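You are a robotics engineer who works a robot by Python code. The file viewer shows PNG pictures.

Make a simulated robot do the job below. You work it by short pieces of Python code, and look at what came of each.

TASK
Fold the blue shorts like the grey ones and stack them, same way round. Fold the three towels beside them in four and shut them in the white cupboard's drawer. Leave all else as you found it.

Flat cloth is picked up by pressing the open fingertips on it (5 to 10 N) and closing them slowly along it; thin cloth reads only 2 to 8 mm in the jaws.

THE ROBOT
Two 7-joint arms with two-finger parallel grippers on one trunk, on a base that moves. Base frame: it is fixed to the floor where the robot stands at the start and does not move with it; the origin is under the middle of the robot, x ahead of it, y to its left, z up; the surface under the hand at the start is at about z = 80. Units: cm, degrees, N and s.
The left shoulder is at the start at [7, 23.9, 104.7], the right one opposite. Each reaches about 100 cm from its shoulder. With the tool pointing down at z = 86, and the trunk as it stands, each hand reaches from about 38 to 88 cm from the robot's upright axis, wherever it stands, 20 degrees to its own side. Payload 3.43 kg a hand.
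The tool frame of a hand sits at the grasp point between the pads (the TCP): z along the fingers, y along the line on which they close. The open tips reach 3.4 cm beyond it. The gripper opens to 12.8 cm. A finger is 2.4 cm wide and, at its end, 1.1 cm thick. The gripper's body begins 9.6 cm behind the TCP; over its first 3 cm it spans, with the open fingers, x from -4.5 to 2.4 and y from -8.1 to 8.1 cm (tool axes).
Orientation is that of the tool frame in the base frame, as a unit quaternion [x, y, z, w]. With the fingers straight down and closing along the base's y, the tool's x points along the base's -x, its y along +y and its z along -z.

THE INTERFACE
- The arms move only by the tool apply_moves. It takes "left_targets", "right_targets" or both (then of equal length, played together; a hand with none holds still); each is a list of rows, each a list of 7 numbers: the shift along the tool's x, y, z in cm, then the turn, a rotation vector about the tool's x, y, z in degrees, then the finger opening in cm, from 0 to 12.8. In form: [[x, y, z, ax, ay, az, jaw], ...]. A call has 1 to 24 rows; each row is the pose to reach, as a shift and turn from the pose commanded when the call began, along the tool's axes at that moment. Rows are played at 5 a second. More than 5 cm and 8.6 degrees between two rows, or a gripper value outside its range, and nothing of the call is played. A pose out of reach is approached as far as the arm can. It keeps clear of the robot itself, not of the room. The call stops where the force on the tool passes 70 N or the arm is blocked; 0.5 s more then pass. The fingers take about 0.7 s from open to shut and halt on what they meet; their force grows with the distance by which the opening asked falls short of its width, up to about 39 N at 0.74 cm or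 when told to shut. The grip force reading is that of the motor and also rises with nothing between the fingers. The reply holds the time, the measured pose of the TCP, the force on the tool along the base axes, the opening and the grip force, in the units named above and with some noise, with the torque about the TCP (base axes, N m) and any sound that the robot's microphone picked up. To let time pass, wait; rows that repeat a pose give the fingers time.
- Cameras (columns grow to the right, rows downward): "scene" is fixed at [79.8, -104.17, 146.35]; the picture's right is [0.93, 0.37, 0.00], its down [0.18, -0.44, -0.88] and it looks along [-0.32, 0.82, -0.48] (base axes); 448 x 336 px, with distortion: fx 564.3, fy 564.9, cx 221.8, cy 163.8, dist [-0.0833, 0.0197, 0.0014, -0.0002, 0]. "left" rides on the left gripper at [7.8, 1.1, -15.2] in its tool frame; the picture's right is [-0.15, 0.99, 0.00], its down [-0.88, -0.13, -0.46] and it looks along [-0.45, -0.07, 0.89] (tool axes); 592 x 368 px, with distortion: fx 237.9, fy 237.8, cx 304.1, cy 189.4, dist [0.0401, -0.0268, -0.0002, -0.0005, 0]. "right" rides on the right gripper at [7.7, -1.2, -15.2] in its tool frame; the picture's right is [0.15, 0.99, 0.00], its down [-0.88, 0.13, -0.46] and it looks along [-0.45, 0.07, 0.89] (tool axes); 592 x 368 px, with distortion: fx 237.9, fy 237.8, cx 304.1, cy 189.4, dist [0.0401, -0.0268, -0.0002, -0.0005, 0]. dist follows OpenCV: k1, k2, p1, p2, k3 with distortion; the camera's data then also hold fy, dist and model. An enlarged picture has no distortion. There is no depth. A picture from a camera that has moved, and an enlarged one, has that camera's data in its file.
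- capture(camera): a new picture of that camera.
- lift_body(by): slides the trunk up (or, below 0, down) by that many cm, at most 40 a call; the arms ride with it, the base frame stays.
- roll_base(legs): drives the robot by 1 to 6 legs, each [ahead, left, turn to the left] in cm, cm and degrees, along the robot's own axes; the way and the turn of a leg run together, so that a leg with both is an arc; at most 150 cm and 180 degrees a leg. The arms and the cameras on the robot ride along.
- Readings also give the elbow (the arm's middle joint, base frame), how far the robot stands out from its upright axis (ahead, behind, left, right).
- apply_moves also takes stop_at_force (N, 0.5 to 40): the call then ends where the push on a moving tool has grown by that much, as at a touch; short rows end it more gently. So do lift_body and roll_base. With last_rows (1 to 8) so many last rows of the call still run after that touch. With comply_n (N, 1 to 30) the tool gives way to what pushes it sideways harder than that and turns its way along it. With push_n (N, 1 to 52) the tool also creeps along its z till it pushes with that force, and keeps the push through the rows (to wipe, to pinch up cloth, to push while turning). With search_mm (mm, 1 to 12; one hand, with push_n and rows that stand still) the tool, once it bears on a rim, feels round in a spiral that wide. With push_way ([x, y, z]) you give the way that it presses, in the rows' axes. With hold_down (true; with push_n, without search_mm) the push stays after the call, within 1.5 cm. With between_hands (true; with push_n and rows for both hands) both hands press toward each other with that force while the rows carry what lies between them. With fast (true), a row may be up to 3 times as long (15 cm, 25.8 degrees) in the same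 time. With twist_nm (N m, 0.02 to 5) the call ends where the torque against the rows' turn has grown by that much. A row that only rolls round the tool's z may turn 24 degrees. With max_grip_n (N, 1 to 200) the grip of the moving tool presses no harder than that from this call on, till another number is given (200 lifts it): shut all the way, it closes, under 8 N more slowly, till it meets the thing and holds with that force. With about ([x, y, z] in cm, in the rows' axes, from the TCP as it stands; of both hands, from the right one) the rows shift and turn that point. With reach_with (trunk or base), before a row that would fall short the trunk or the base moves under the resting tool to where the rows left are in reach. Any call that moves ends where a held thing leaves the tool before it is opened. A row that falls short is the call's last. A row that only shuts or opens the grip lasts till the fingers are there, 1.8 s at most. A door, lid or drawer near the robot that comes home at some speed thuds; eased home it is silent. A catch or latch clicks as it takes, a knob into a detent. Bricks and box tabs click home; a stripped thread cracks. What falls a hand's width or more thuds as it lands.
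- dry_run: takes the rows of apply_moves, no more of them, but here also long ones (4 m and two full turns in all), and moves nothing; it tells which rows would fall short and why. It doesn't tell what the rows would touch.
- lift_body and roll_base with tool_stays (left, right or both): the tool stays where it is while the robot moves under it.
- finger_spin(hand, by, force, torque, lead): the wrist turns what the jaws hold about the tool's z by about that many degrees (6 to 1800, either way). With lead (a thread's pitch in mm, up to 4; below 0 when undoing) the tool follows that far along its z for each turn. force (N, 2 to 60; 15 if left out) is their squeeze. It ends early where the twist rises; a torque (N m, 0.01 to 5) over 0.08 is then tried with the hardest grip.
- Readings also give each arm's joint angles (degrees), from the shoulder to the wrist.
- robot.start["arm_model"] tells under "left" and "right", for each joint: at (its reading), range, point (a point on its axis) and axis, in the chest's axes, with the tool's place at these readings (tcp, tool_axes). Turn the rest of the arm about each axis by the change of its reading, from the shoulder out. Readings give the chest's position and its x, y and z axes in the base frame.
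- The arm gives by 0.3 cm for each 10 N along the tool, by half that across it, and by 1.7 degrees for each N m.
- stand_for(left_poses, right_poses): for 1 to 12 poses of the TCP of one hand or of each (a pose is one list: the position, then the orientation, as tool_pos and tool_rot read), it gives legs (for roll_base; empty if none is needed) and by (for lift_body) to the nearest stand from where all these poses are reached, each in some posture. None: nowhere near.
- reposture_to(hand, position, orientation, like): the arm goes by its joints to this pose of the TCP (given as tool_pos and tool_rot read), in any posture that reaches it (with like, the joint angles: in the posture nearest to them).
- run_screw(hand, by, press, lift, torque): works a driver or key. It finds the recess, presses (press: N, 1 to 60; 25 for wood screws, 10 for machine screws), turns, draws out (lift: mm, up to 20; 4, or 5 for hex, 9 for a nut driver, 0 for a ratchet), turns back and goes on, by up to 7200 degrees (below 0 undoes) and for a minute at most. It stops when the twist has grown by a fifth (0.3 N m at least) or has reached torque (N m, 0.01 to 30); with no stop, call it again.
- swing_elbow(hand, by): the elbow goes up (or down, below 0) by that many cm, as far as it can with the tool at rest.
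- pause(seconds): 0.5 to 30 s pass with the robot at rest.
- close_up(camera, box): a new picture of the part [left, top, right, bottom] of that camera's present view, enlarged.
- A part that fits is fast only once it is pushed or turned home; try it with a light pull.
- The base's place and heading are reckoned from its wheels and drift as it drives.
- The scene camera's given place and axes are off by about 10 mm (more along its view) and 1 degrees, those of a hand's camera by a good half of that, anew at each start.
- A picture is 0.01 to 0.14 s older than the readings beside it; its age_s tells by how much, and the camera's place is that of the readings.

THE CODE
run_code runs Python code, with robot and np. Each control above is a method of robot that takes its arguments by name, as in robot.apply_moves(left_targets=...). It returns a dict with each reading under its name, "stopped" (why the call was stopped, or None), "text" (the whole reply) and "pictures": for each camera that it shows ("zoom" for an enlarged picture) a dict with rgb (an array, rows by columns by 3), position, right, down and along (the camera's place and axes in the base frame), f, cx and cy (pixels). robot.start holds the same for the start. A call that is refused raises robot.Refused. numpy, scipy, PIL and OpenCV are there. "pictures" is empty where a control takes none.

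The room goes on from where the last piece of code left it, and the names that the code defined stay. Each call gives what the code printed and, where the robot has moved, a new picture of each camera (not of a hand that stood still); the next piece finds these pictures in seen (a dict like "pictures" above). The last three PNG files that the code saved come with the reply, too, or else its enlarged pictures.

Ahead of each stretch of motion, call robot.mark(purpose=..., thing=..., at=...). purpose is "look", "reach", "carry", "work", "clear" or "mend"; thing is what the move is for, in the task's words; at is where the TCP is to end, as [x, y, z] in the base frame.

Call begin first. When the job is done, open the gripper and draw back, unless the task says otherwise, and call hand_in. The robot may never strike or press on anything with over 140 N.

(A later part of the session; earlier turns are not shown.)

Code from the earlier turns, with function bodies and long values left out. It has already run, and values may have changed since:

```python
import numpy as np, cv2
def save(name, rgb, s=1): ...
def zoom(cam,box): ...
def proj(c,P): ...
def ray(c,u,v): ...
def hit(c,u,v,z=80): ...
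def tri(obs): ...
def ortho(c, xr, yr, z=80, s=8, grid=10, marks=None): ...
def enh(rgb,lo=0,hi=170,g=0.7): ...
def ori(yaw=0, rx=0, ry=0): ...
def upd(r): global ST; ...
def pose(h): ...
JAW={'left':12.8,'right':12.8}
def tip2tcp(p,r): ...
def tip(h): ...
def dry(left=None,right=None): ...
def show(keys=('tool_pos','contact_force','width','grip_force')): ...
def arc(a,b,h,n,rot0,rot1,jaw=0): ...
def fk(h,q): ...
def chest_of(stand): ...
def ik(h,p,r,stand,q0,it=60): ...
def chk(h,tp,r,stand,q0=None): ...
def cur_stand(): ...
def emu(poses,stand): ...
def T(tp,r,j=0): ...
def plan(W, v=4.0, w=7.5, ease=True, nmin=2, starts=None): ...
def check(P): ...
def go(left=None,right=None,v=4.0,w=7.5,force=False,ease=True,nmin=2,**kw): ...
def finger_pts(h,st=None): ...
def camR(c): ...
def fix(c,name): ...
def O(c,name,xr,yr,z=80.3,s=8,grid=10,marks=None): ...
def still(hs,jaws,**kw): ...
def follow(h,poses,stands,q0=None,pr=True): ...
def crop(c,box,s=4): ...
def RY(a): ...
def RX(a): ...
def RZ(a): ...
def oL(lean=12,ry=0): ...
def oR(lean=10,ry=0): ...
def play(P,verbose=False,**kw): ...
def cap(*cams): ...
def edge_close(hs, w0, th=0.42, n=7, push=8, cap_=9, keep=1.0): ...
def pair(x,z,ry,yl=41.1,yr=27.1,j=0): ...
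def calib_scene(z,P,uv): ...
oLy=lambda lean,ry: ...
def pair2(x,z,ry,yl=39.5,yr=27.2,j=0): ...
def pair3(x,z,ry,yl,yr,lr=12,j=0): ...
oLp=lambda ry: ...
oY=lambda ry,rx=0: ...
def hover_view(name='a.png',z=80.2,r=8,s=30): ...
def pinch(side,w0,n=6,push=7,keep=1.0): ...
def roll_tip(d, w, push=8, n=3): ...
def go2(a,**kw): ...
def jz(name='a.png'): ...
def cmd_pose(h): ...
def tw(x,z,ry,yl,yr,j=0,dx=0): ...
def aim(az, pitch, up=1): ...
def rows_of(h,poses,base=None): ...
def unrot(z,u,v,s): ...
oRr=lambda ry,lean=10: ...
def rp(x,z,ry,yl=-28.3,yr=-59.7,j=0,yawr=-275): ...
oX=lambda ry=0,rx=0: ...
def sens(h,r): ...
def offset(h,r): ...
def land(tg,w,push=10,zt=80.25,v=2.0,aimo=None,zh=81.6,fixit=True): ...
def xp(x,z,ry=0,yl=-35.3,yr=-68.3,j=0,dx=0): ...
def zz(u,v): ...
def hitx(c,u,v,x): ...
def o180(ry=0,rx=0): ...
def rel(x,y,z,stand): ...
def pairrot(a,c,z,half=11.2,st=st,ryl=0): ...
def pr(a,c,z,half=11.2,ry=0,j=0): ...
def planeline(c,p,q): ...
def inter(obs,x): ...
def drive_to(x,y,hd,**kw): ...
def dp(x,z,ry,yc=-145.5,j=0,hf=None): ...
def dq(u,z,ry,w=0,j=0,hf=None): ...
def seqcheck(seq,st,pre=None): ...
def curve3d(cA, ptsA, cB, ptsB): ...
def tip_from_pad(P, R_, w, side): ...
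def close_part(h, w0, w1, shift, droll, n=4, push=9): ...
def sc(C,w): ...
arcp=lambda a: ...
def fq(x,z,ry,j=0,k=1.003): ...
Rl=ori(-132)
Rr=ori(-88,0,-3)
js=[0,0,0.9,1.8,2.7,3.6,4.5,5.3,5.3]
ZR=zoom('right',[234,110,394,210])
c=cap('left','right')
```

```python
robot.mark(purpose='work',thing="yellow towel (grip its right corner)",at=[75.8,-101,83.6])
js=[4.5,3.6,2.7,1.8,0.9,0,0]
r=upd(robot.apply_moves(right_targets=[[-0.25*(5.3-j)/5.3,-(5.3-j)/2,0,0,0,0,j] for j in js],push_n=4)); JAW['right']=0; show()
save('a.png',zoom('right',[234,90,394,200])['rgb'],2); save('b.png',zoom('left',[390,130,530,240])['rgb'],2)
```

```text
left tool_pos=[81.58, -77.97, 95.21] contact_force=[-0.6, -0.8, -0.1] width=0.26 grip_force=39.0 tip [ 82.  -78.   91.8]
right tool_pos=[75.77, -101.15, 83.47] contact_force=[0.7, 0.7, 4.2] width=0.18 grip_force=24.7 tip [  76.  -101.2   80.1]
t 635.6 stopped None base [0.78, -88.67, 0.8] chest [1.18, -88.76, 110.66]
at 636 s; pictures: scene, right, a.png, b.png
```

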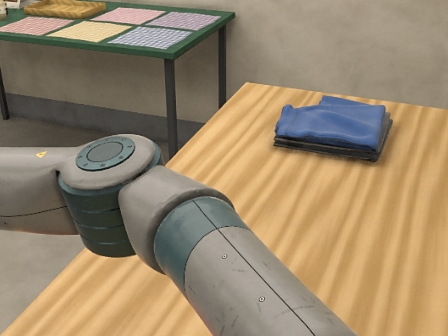

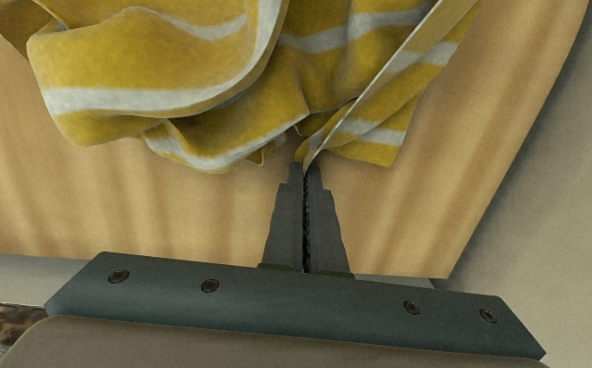

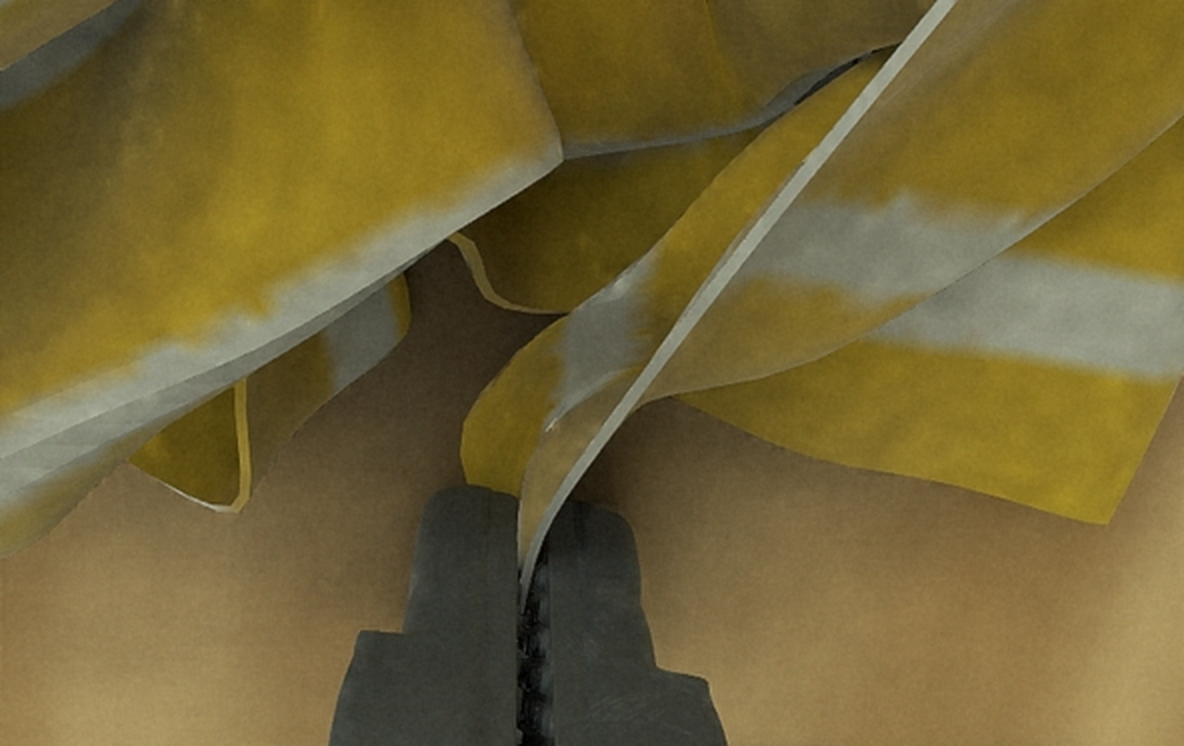

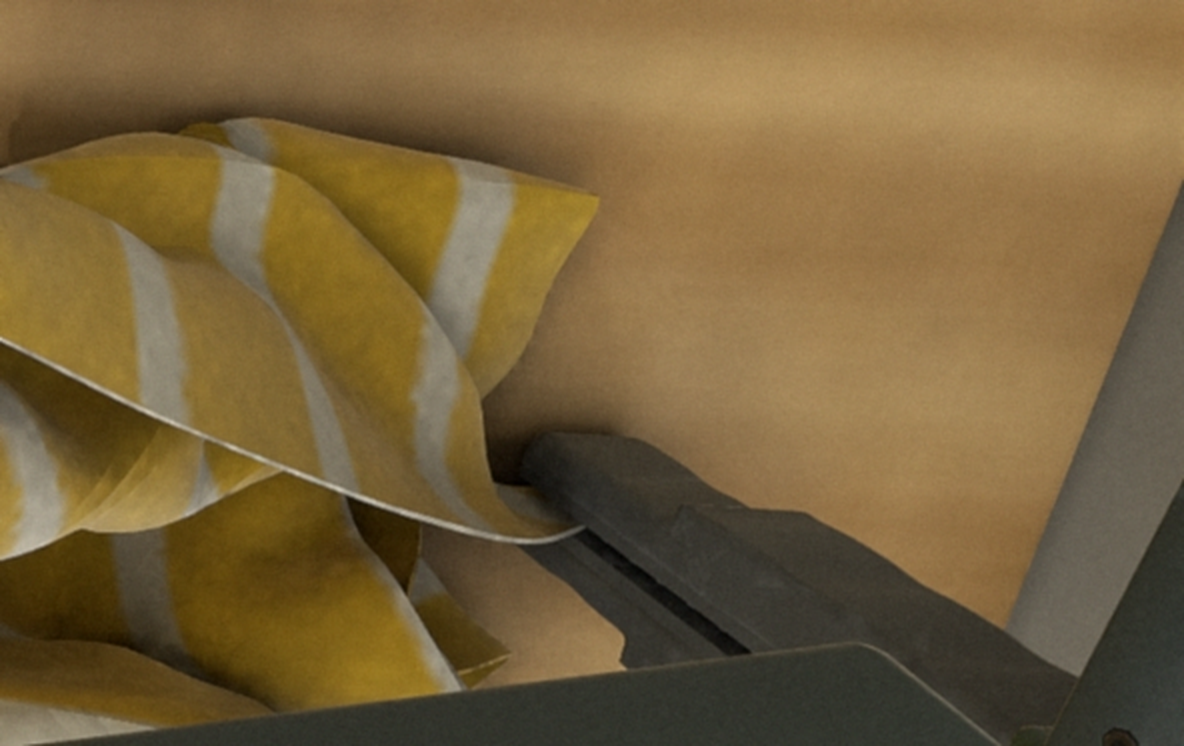

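```python
robot.mark(purpose='work',thing="yellow towel (lift and spread it)",at=[56,-77,124])
RL=ori(-180,0,-40); RR=ori(-90,-8,0)
seq=[(([81,-78.3,94],ori(-168,0,-10),0),([76.5,-101,86],ori(-88,0,-3),0)),
     (([74,-77.5,104],ori(-180,0,-20),0),([73,-101.3,103],ori(-90,-4,0),0)),
     (([57,-76.8,122],RL,0),([57,-100.8,122],RR,0))]
go2(seq,v=3.5); show()
robot.mark(purpose='carry',thing="yellow towel to the free part of the table",at=[15,-16,124])
r=upd(robot.roll_base(legs=[[-41,12,0],[0,48,0]])); show()
c=cap(); S46=c; save('a.png',c['scene']['rgb'],2); save('b.png',np.vstack([c['left']['rgb'],c['right']['rgb']]),1.5)
```

```text
left tool_pos=[54.61, -76.68, 124.47] contact_force=[-0.3, 0.6, -0.9] width=0.26 grip_force=38.5 tip [ 56.8 -76.7 121.9]
right tool_pos=[57.11, -100.21, 125.37] contact_force=[-0.8, 0.4, -0.7] width=0.18 grip_force=24.2 tip [  57.1 -100.7  122. ]
t 640.0 stopped None base [0.78, -88.67, 0.8] chest [1.03, -88.7, 110.55]
left tool_pos=[12.43, -17.4, 124.46] contact_force=[-0.5, 0.7, 0.1] width=0.26 grip_force=38.9 tip [ 14.6 -17.4 121.9]
right tool_pos=[15.13, -40.84, 125.37] contact_force=[-0.9, 0.4, -0.3] width=0.18 grip_force=24.7 tip [ 15.1 -41.3 122. ]
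t 645.7 stopped None base [-41.71, -29.86, 1.0] chest [-41.04, -29.85, 110.55]
at 647 s; pictures: scene, right, left, a.png, b.png
```

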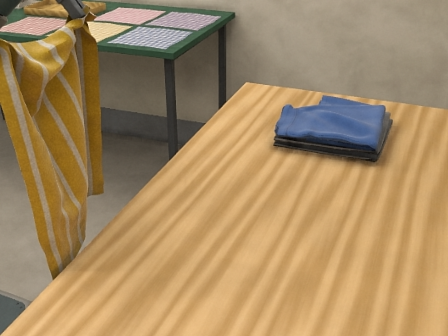

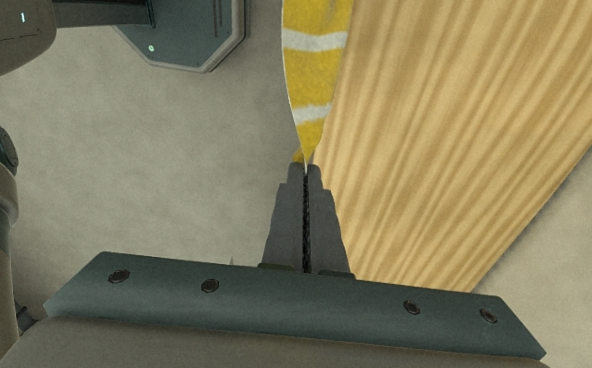

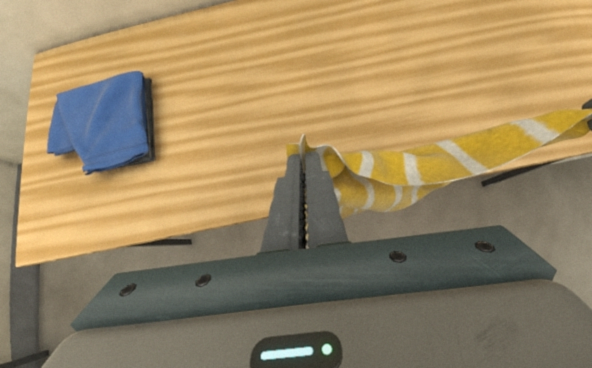

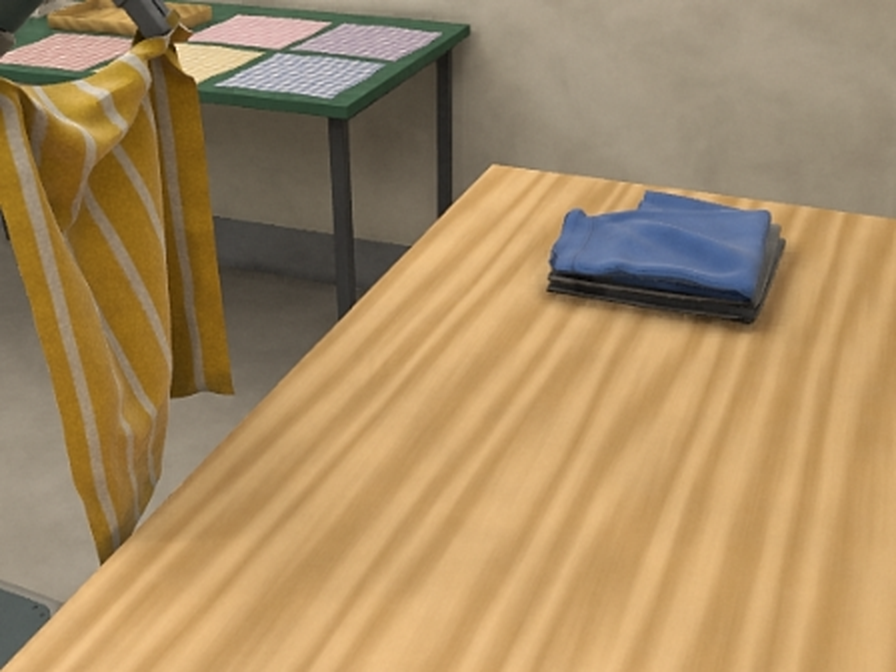

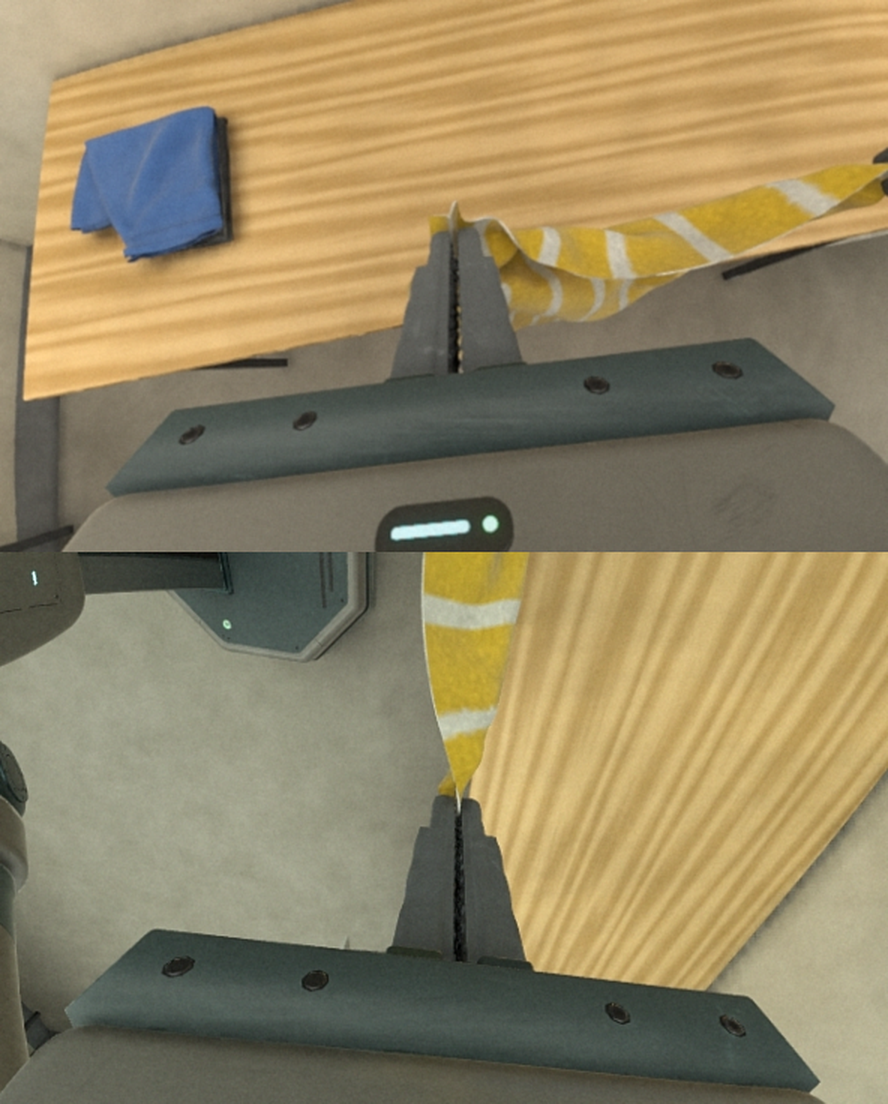

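```python
robot.mark(purpose='work',thing="yellow towel (spread it taut)",at=[14,-13,110])
RL=ori(-180,0,-45)
go(left=[([15,-16.5,108],RL,0)],right=[([15,-41.3,108],RR,0)],v=3.5)
r=go(left=[([15,-10.5,108],RL,0)],v=0.5,ease=False,stop_at_force=3); show()
print(np.linalg.norm(tip('left')-tip('right')))
c=cap(); S47=c; save('a.png',zoom('scene',[0,50,180,320])['rgb'],2); save('b.png',np.vstack([c['left']['rgb'],c['right']['rgb']]),1.5)
```

```text
["stopped in row 9 (left hand): the force on the tool changed by as much as was asked; the commanded pose now lies on the row's line, as far along as the tool got"]
STOPPED stopped in row 9 (left hand): the force on the tool changed by as much as was asked; the commanded pose now lies on the row's line, as far along as the tool got
left tool_pos=[12.63, -13.31, 110.38] contact_force=[-1.5, -1.4, 0.5] width=0.26 grip_force=39.2 tip [ 15.  -13.3 108. ]
right tool_pos=[15.07, -40.87, 111.34] contact_force=[-1.0, 3.0, -0.4] width=0.18 grip_force=25.1 tip [ 15.1 -41.3 108. ]
t 652.3 stopped stopped in row 9 (left hand): the force on the tool changed by as much as was asked; the commanded pose now lies on the row's line, as far along as the tool got base [-41.72, -29.85, 1.0] chest [-41.02, -29.91, 110.54]
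28.018887158188882
at 653 s; pictures: scene, right, left, a.png, b.png
```

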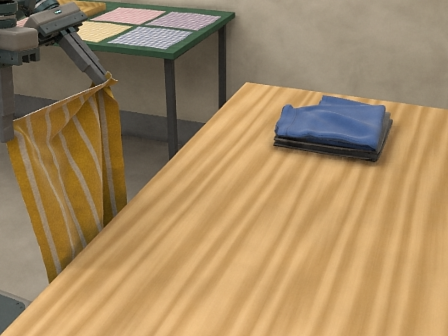

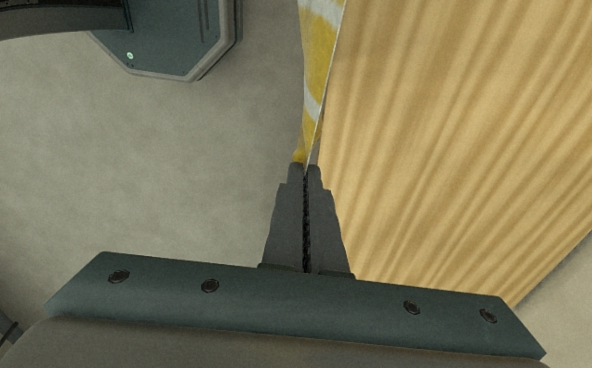

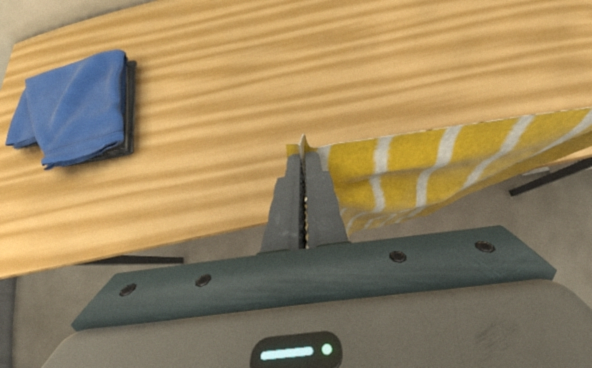

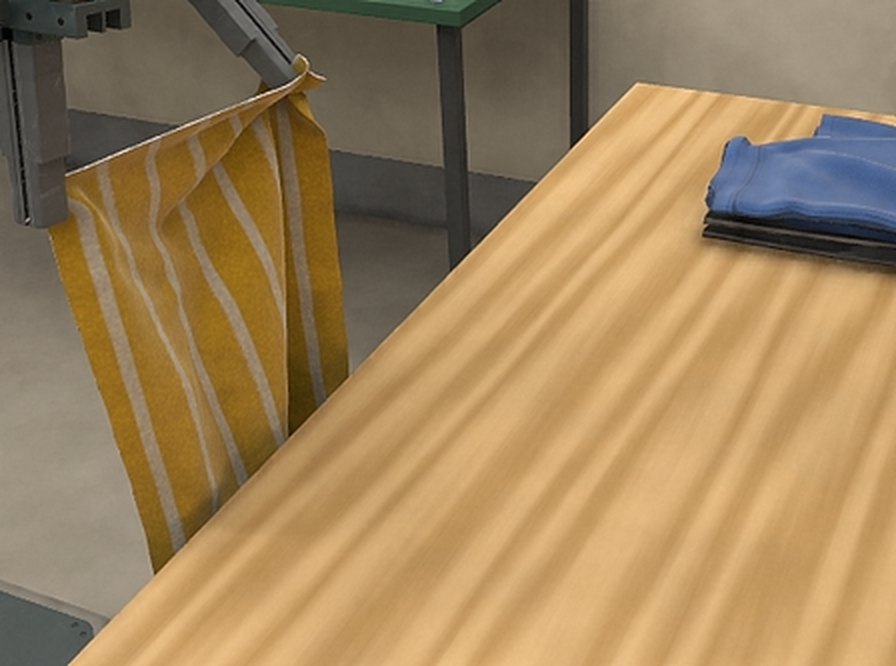

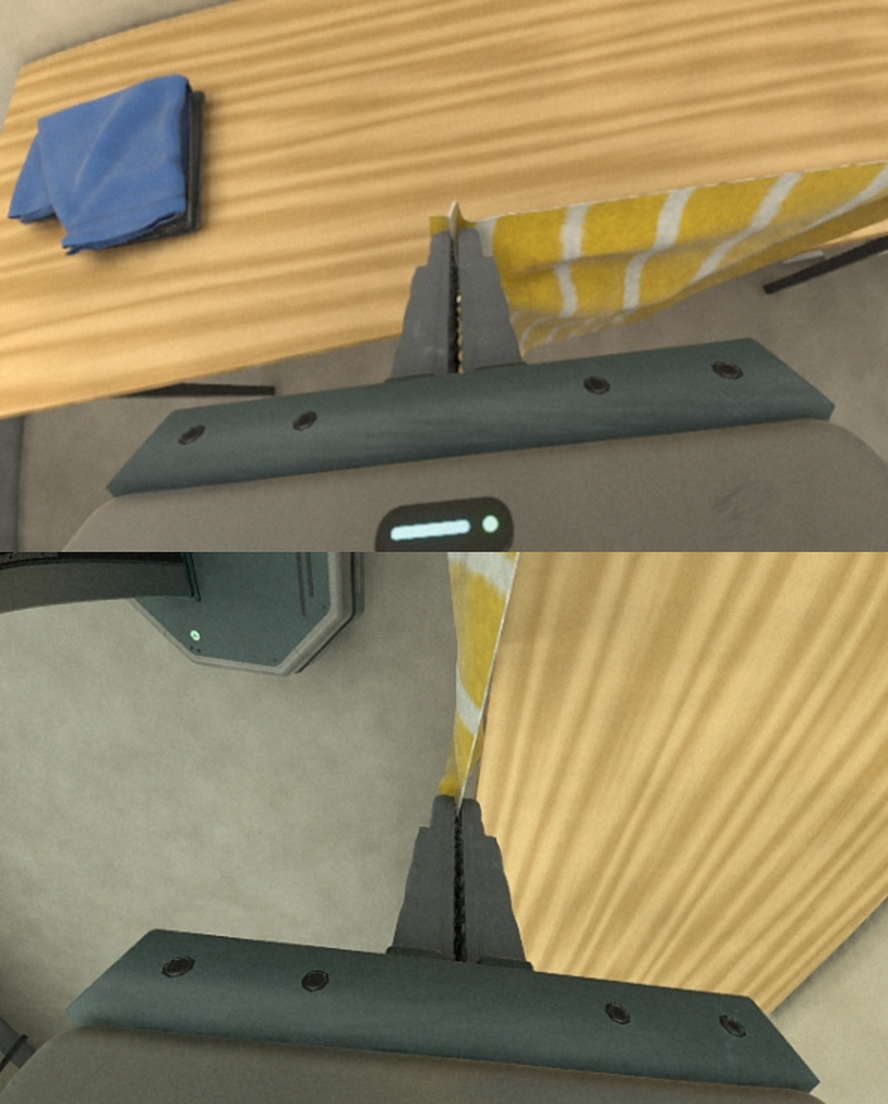

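```python
robot.mark(purpose='work',thing="yellow towel (draw it flat onto the table)",at=[33,-13.5,90])
yl,yr=tip('left')[1]-0.15,tip('right')[1]
go(left=[([20,yl,98],RL,0),([25,yl,92],ori(-180,0,-35),0),([33,yl,87],ori(-180,0,-18),0)],right=[([20,yr,97.5],RR,0),([25,yr,91.5],ori(-90,-8,8),0),([33,yr,86.5],ori(-90,-8,16),0)],v=2.5); show()
c=cap(); save('a.png',zoom('scene',[0,130,240,336])['rgb'],2); save('b.png',np.vstack([c['left']['rgb'],c['right']['rgb']]),1.5)
```

```text
left tool_pos=[31.91, -13.51, 90.21] contact_force=[-0.3, -1.6, 0.9] width=0.26 grip_force=38.9 tip [ 33.  -13.5  87. ]
right tool_pos=[33.93, -40.86, 89.77] contact_force=[-0.7, 1.6, -0.7] width=0.18 grip_force=24.6 tip [ 33.  -41.3  86.5]
t 658.0 stopped None base [-41.72, -29.85, 1.0] chest [-40.87, -29.87, 110.56]
at 659 s; pictures: scene, right, left, a.png, b.png
```

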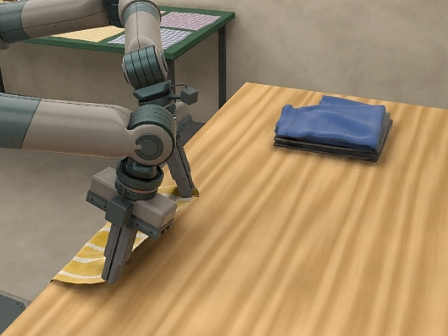

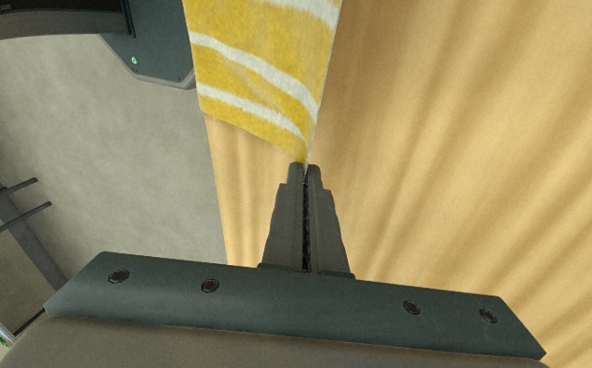

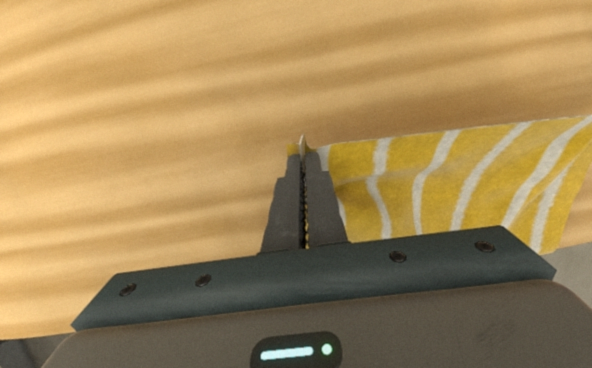

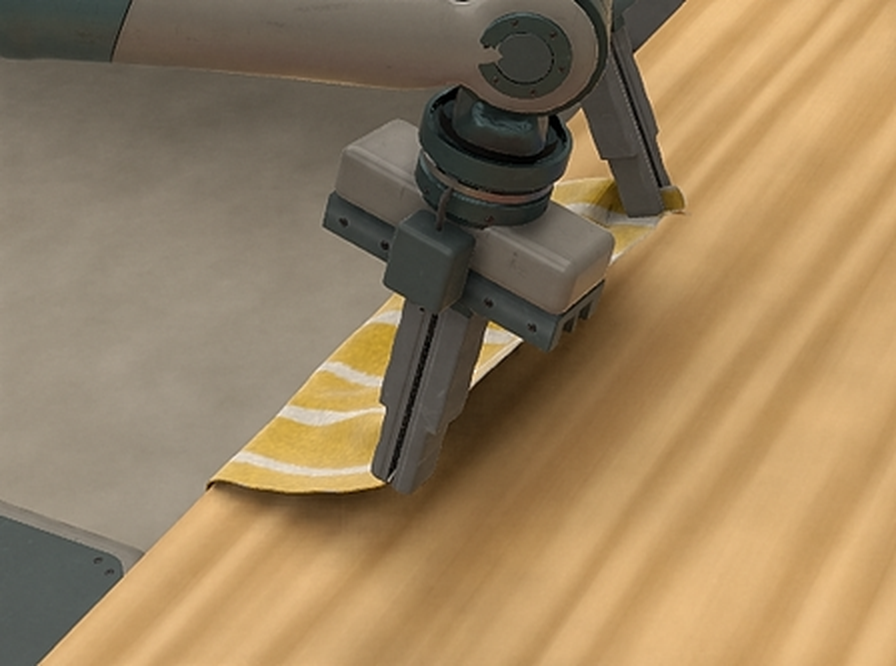

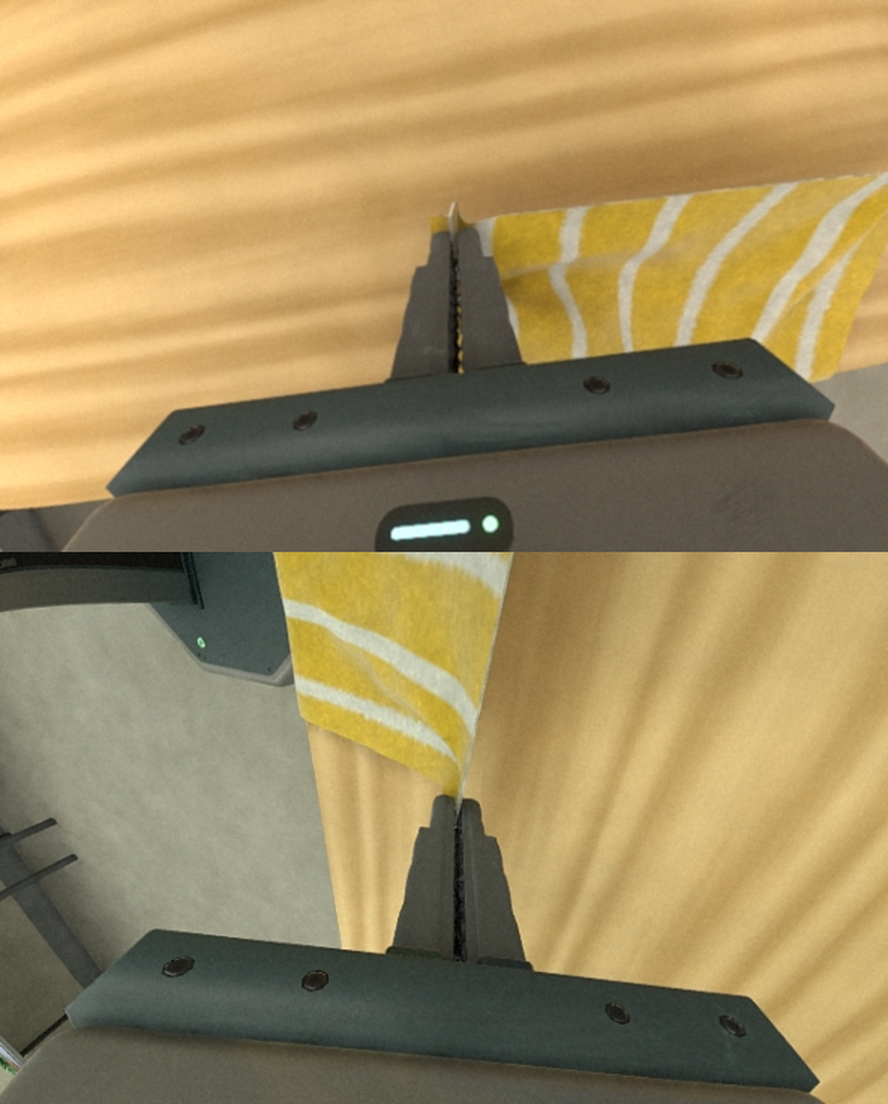

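```python
L_=fix(S47['left'],'left'); print(hit(L_,15,43,80.05),hit(L_,150,2,80.05),'near',hit(L_,2,278,80.05),hit(L_,590,152,80.05))
robot.mark(purpose='work',thing="yellow towel (draw it flat onto the table)",at=[71,-13,90])
r=upd(robot.roll_base(legs=[[38,0,0]])); show()
c=cap(); S48=c; save('a.png',c['scene']['rgb'],2); save('b.png',O(c['scene'],'scene',(15,90),(-55,0),z=80.2,s=11,grid=5)); save('c.png',np.vstack([c['left']['rgb'],c['right']['rgb']]),1.5)
```

```text
[82.69242634 74.09322304 80.05      ] [85.76723986 27.83351741 80.05      ] near [11.49537556 55.40532544 80.05      ] [ 21.76857695 -65.74747465  80.05      ]
left tool_pos=[69.95, -12.85, 90.13] contact_force=[0.4, -1.3, 1.0] width=0.26 grip_force=38.8 tip [ 71.  -12.8  86.9]
right tool_pos=[71.85, -40.21, 89.73] contact_force=[-0.7, 1.2, -0.5] width=0.18 grip_force=24.7 tip [ 70.9 -40.7  86.5]
t 662.6 stopped None base [-3.13, -29.17, 1.1] chest [-2.89, -29.02, 110.56]
at 663 s; pictures: scene, right, left, a.png, b.png, c.png
```

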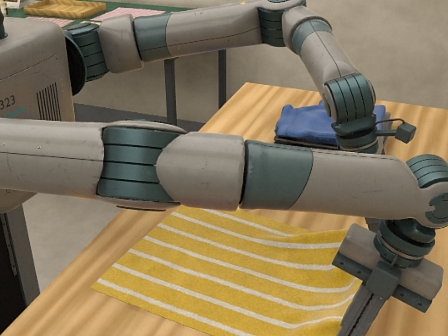

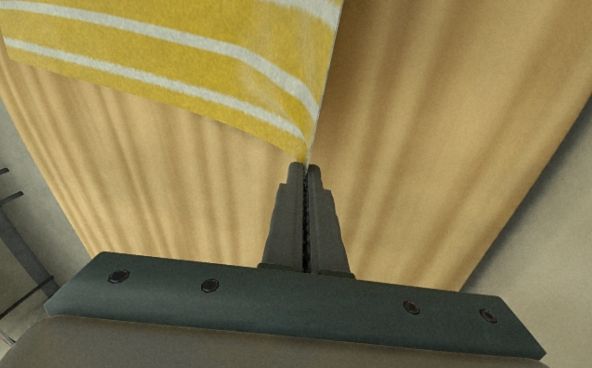

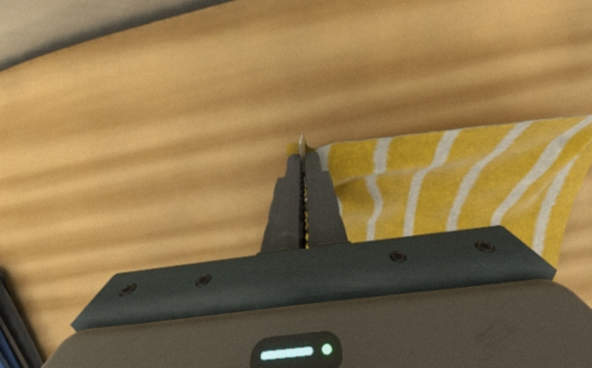

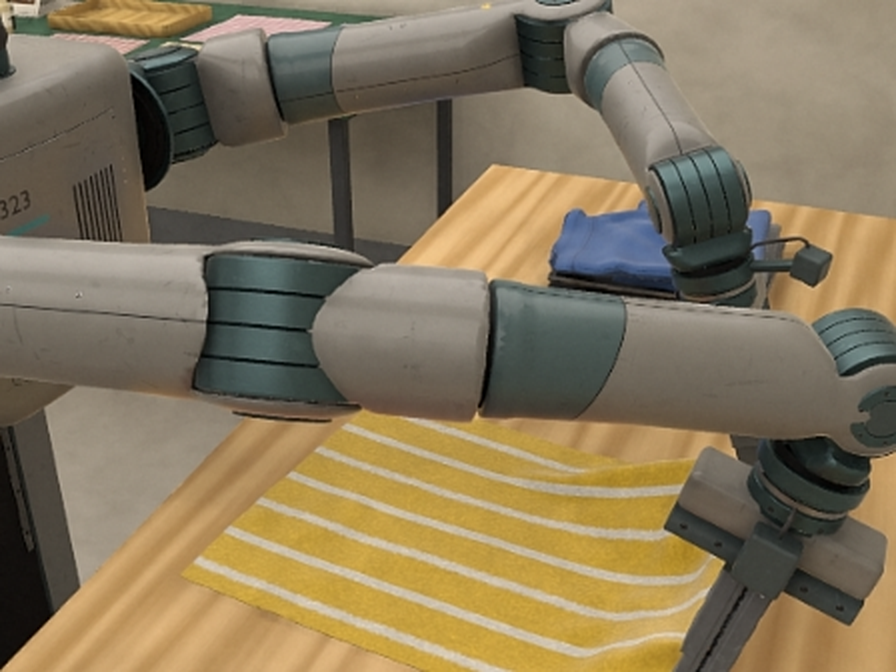

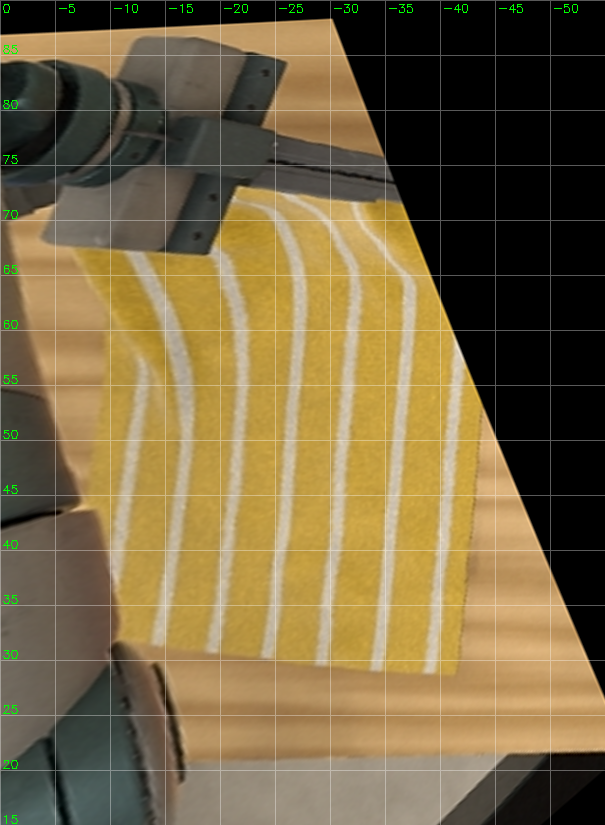

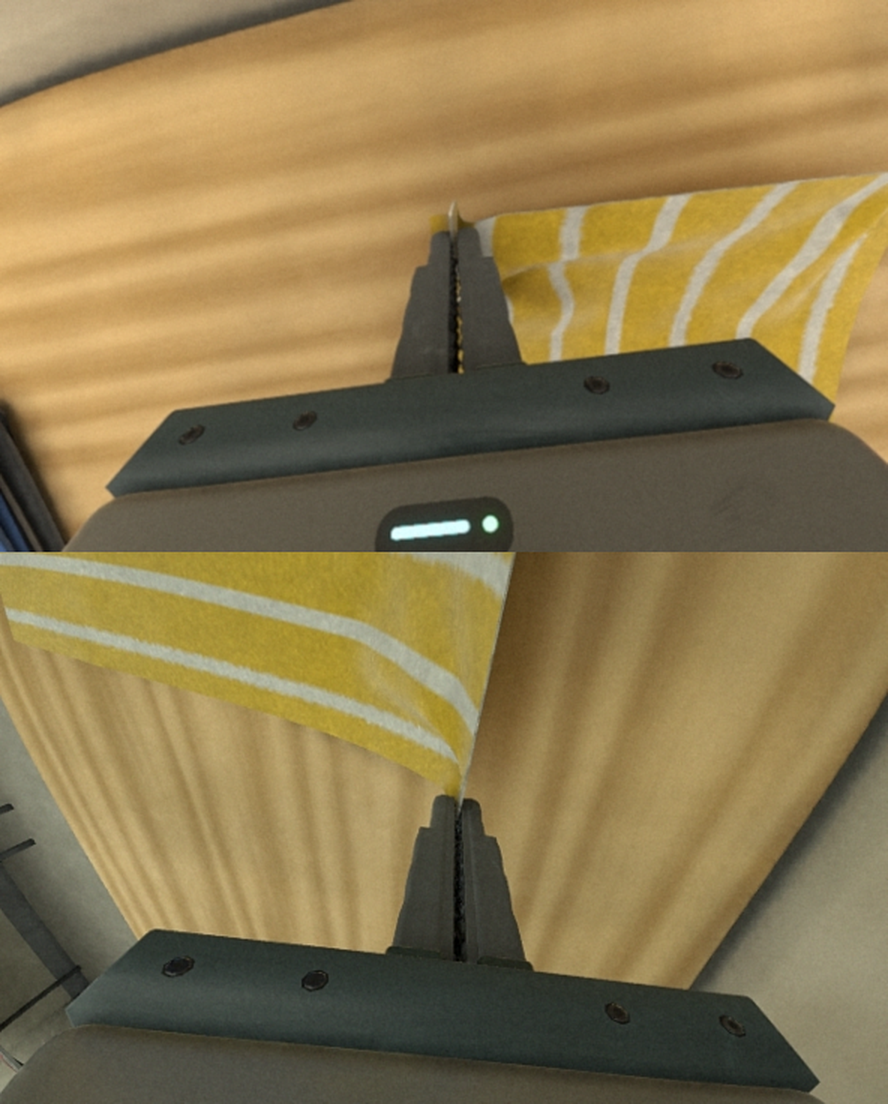

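```python
R_=fix(S48['right'],'right'); L_=fix(S48['left'],'left')
print(hit(L_,2,72,80.05),hit(L_,232,1,80.05),hit(R_,590,95,80.05),hit(R_,458,290,80.05))
print('tail right',hit(R_,9,61,80.2),hit(R_,200,117,80.2))
yl,yr=tip('left')[1],tip('right')[1]
for ry in(14,10,6):
    P=plan({'left':[([75.6,yl,80.9],ori(-180,0,-10),0)],'right':[([75,yr,80.9],ori(-90,-8,ry),0)]}); print(ry,check(P))
```

```text
[85.97941669 20.41076153 80.05      ] [88.11160296 -7.40945063 80.05      ] [ 89.35608088 -31.75047789  80.05      ] [ 90.78929051 -54.54282651  80.05      ]
tail right [ 26.70023545 -39.10388507  80.2       ] [ 56.66214975 -40.53251801  80.2       ]
DRY: right hand would fall short: row 2, 3, 4 (row 2: the arm is stretched; short by 1.4 cm and 0.0 degrees; no clear posture reaches the last pose from here; it does with the base 10.0 cm ahead and 0.0 to the left; it does with the tool turned by [21.0, -21.0, -2.0] degrees about the base axes; with reach_with the robot looks for a place from which the rows are in reach) of 4
14 False
DRY: right hand would fall short: row 4 (row 4: the arm is stretched; short by 0.9 cm and 1.0 degrees; no clear posture reaches the last pose from here; it does with the base 10.0 cm ahead and 0.0 to the left; it does with the tool turned by [0.0, -15.0, 2.0] degrees about the base axes; with reach_with the robot looks for a place from which the rows are in reach) of 4
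10 False
6 True
at 663 s; pictures: scene
```

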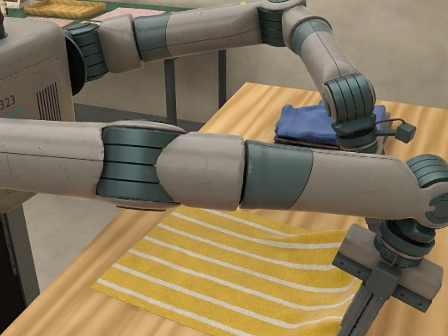

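```python
RRe=ori(0,-20,0); RLe=ori(-180,0,-10)
Lw=[([73.6,yl,84.2],ori(-180,0,-14),0),([75.8,yl,80.9],RLe,0)]
Rw=[([73.2,yr+0.5,84],ori(-40,-14,6),0),([75.2,yr+0.9,81.0],RRe,0)]
go(left=Lw,right=Rw,v=2,stop_at_force=7); show()
c=cap(); save('a.png',np.vstack([c['left']['rgb'],c['right']['rgb']]),1.7); save('b.png',zoom('scene',[260,190,448,336])['rgb'],1.5)
```

```text
["stopped in row 14 (left hand): the force on the tool changed by as much as was asked; the commanded pose now lies on the row's line, as far along as the tool got"]
STOPPED stopped in row 14 (left hand): the force on the tool changed by as much as was asked; the commanded pose now lies on the row's line, as far along as the tool got
left tool_pos=[75.11, -13.21, 84.33] contact_force=[-0.9, -5.7, 1.6] width=0.26 grip_force=39.0 tip [ 75.7 -13.2  81. ]
right tool_pos=[75.04, -38.26, 84.21] contact_force=[-0.5, 4.8, -0.1] width=0.21 grip_force=25.0 tip [ 75.  -39.4  81. ]
t 667.1 stopped stopped in row 14 (left hand): the force on the tool changed by as much as was asked; the commanded pose now lies on the row's line, as far along as the tool got base [-3.11, -29.17, 1.1] chest [-2.9, -29.03, 110.56]
at 667 s; pictures: scene, right, left, a.png, b.png
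```

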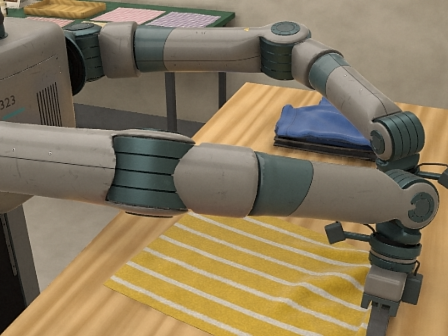

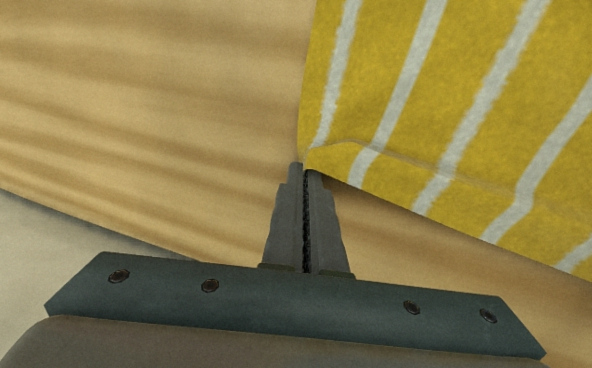

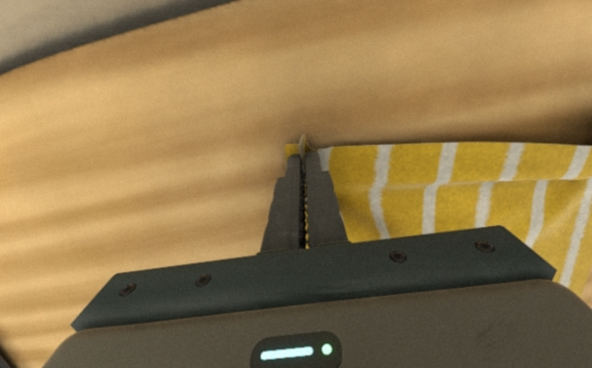

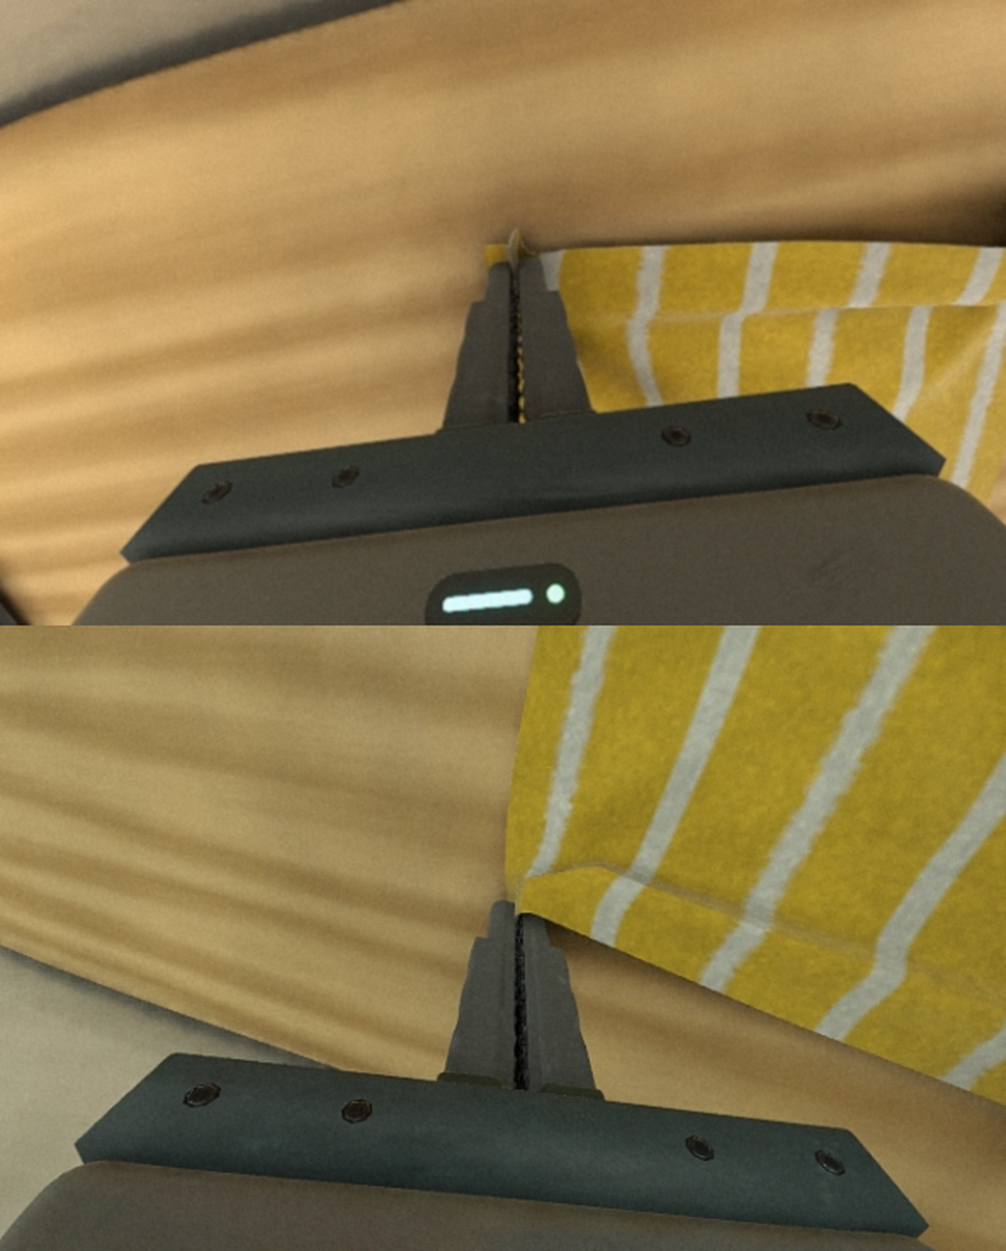

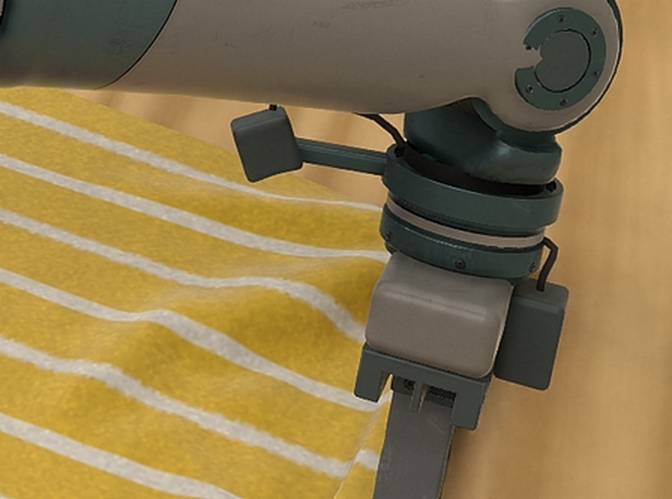

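```python
robot.mark(purpose='clear',thing="yellow towel",at=[55,-12,98])
tr_=tip('right'); Rr=pose('right')[1]; tl_=tip('left'); Rl=pose('left')[1]
go(left=[(tl_+[0,0,-0.2],Rl,0),([tl_[0],tl_[1]+0.1,80.65],Rl,0)],right=[(tr_+[0,-1.2,0.3],Rr,2.6),(tr_+[2.6,-2.2,0.8],Rr,3.0)],v=0.9)
go(left=[([tl_[0],tl_[1]+0.7,80.55],Rl,1.5),([tl_[0],tl_[1]+2.7,80.52],Rl,5.6)],v=0.55,ease=False); show()
go(left=[(tip('left')+[0,0,2.5],Rl,5.6),([72,-10,89],ori(-165,0,-8),5.5),([56,-9,95],oX(),5.5)],right=[(tip('right')+[0,-0.5,3],Rr,3.5),([73,-43,89],ori(-20,-12),4.5),([56,-41,95],oX(),5.5)],v=3.5); show()
c=cap(); S49=c
save('a.png',np.hstack([O(c['left'],'left',(22,85),(-52,2),z=80.2,s=11,grid=5),O(c['right'],'right',(22,85),(-52,2),z=80.2,s=11,grid=5)]))
save('b.png',np.vstack([c['left']['rgb'],c['right']['rgb']]),1.7)
```

```text
left tool_pos=[75.08, -10.56, 83.89] contact_force=[0.5, -0.8, 0.6] width=5.56 grip_force=0.1 tip [ 75.7 -10.6  80.5]
right tool_pos=[77.81, -40.69, 85.03] contact_force=[-1.4, 0.0, -0.4] width=2.91 grip_force=0.0 tip [ 77.8 -41.9  81.8]
t 670.6 stopped None base [-3.11, -29.17, 1.1] chest [-2.9, -29.01, 110.56]
left tool_pos=[55.98, -9.0, 98.38] contact_force=[0.6, 0.1, 1.9] width=5.56 grip_force=0.1 tip [56. -9. 95.]
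right tool_pos=[56.0, -41.1, 98.43] contact_force=[-1.0, 0.2, 0.0] width=5.41 grip_force=0.1 tip [ 56.  -41.1  95. ]
t 675.0 stopped None base [-3.11, -29.17, 1.1] chest [-3.01, -29.06, 110.57]
at 675 s; pictures: scene, right, left, a.png, b.png
```

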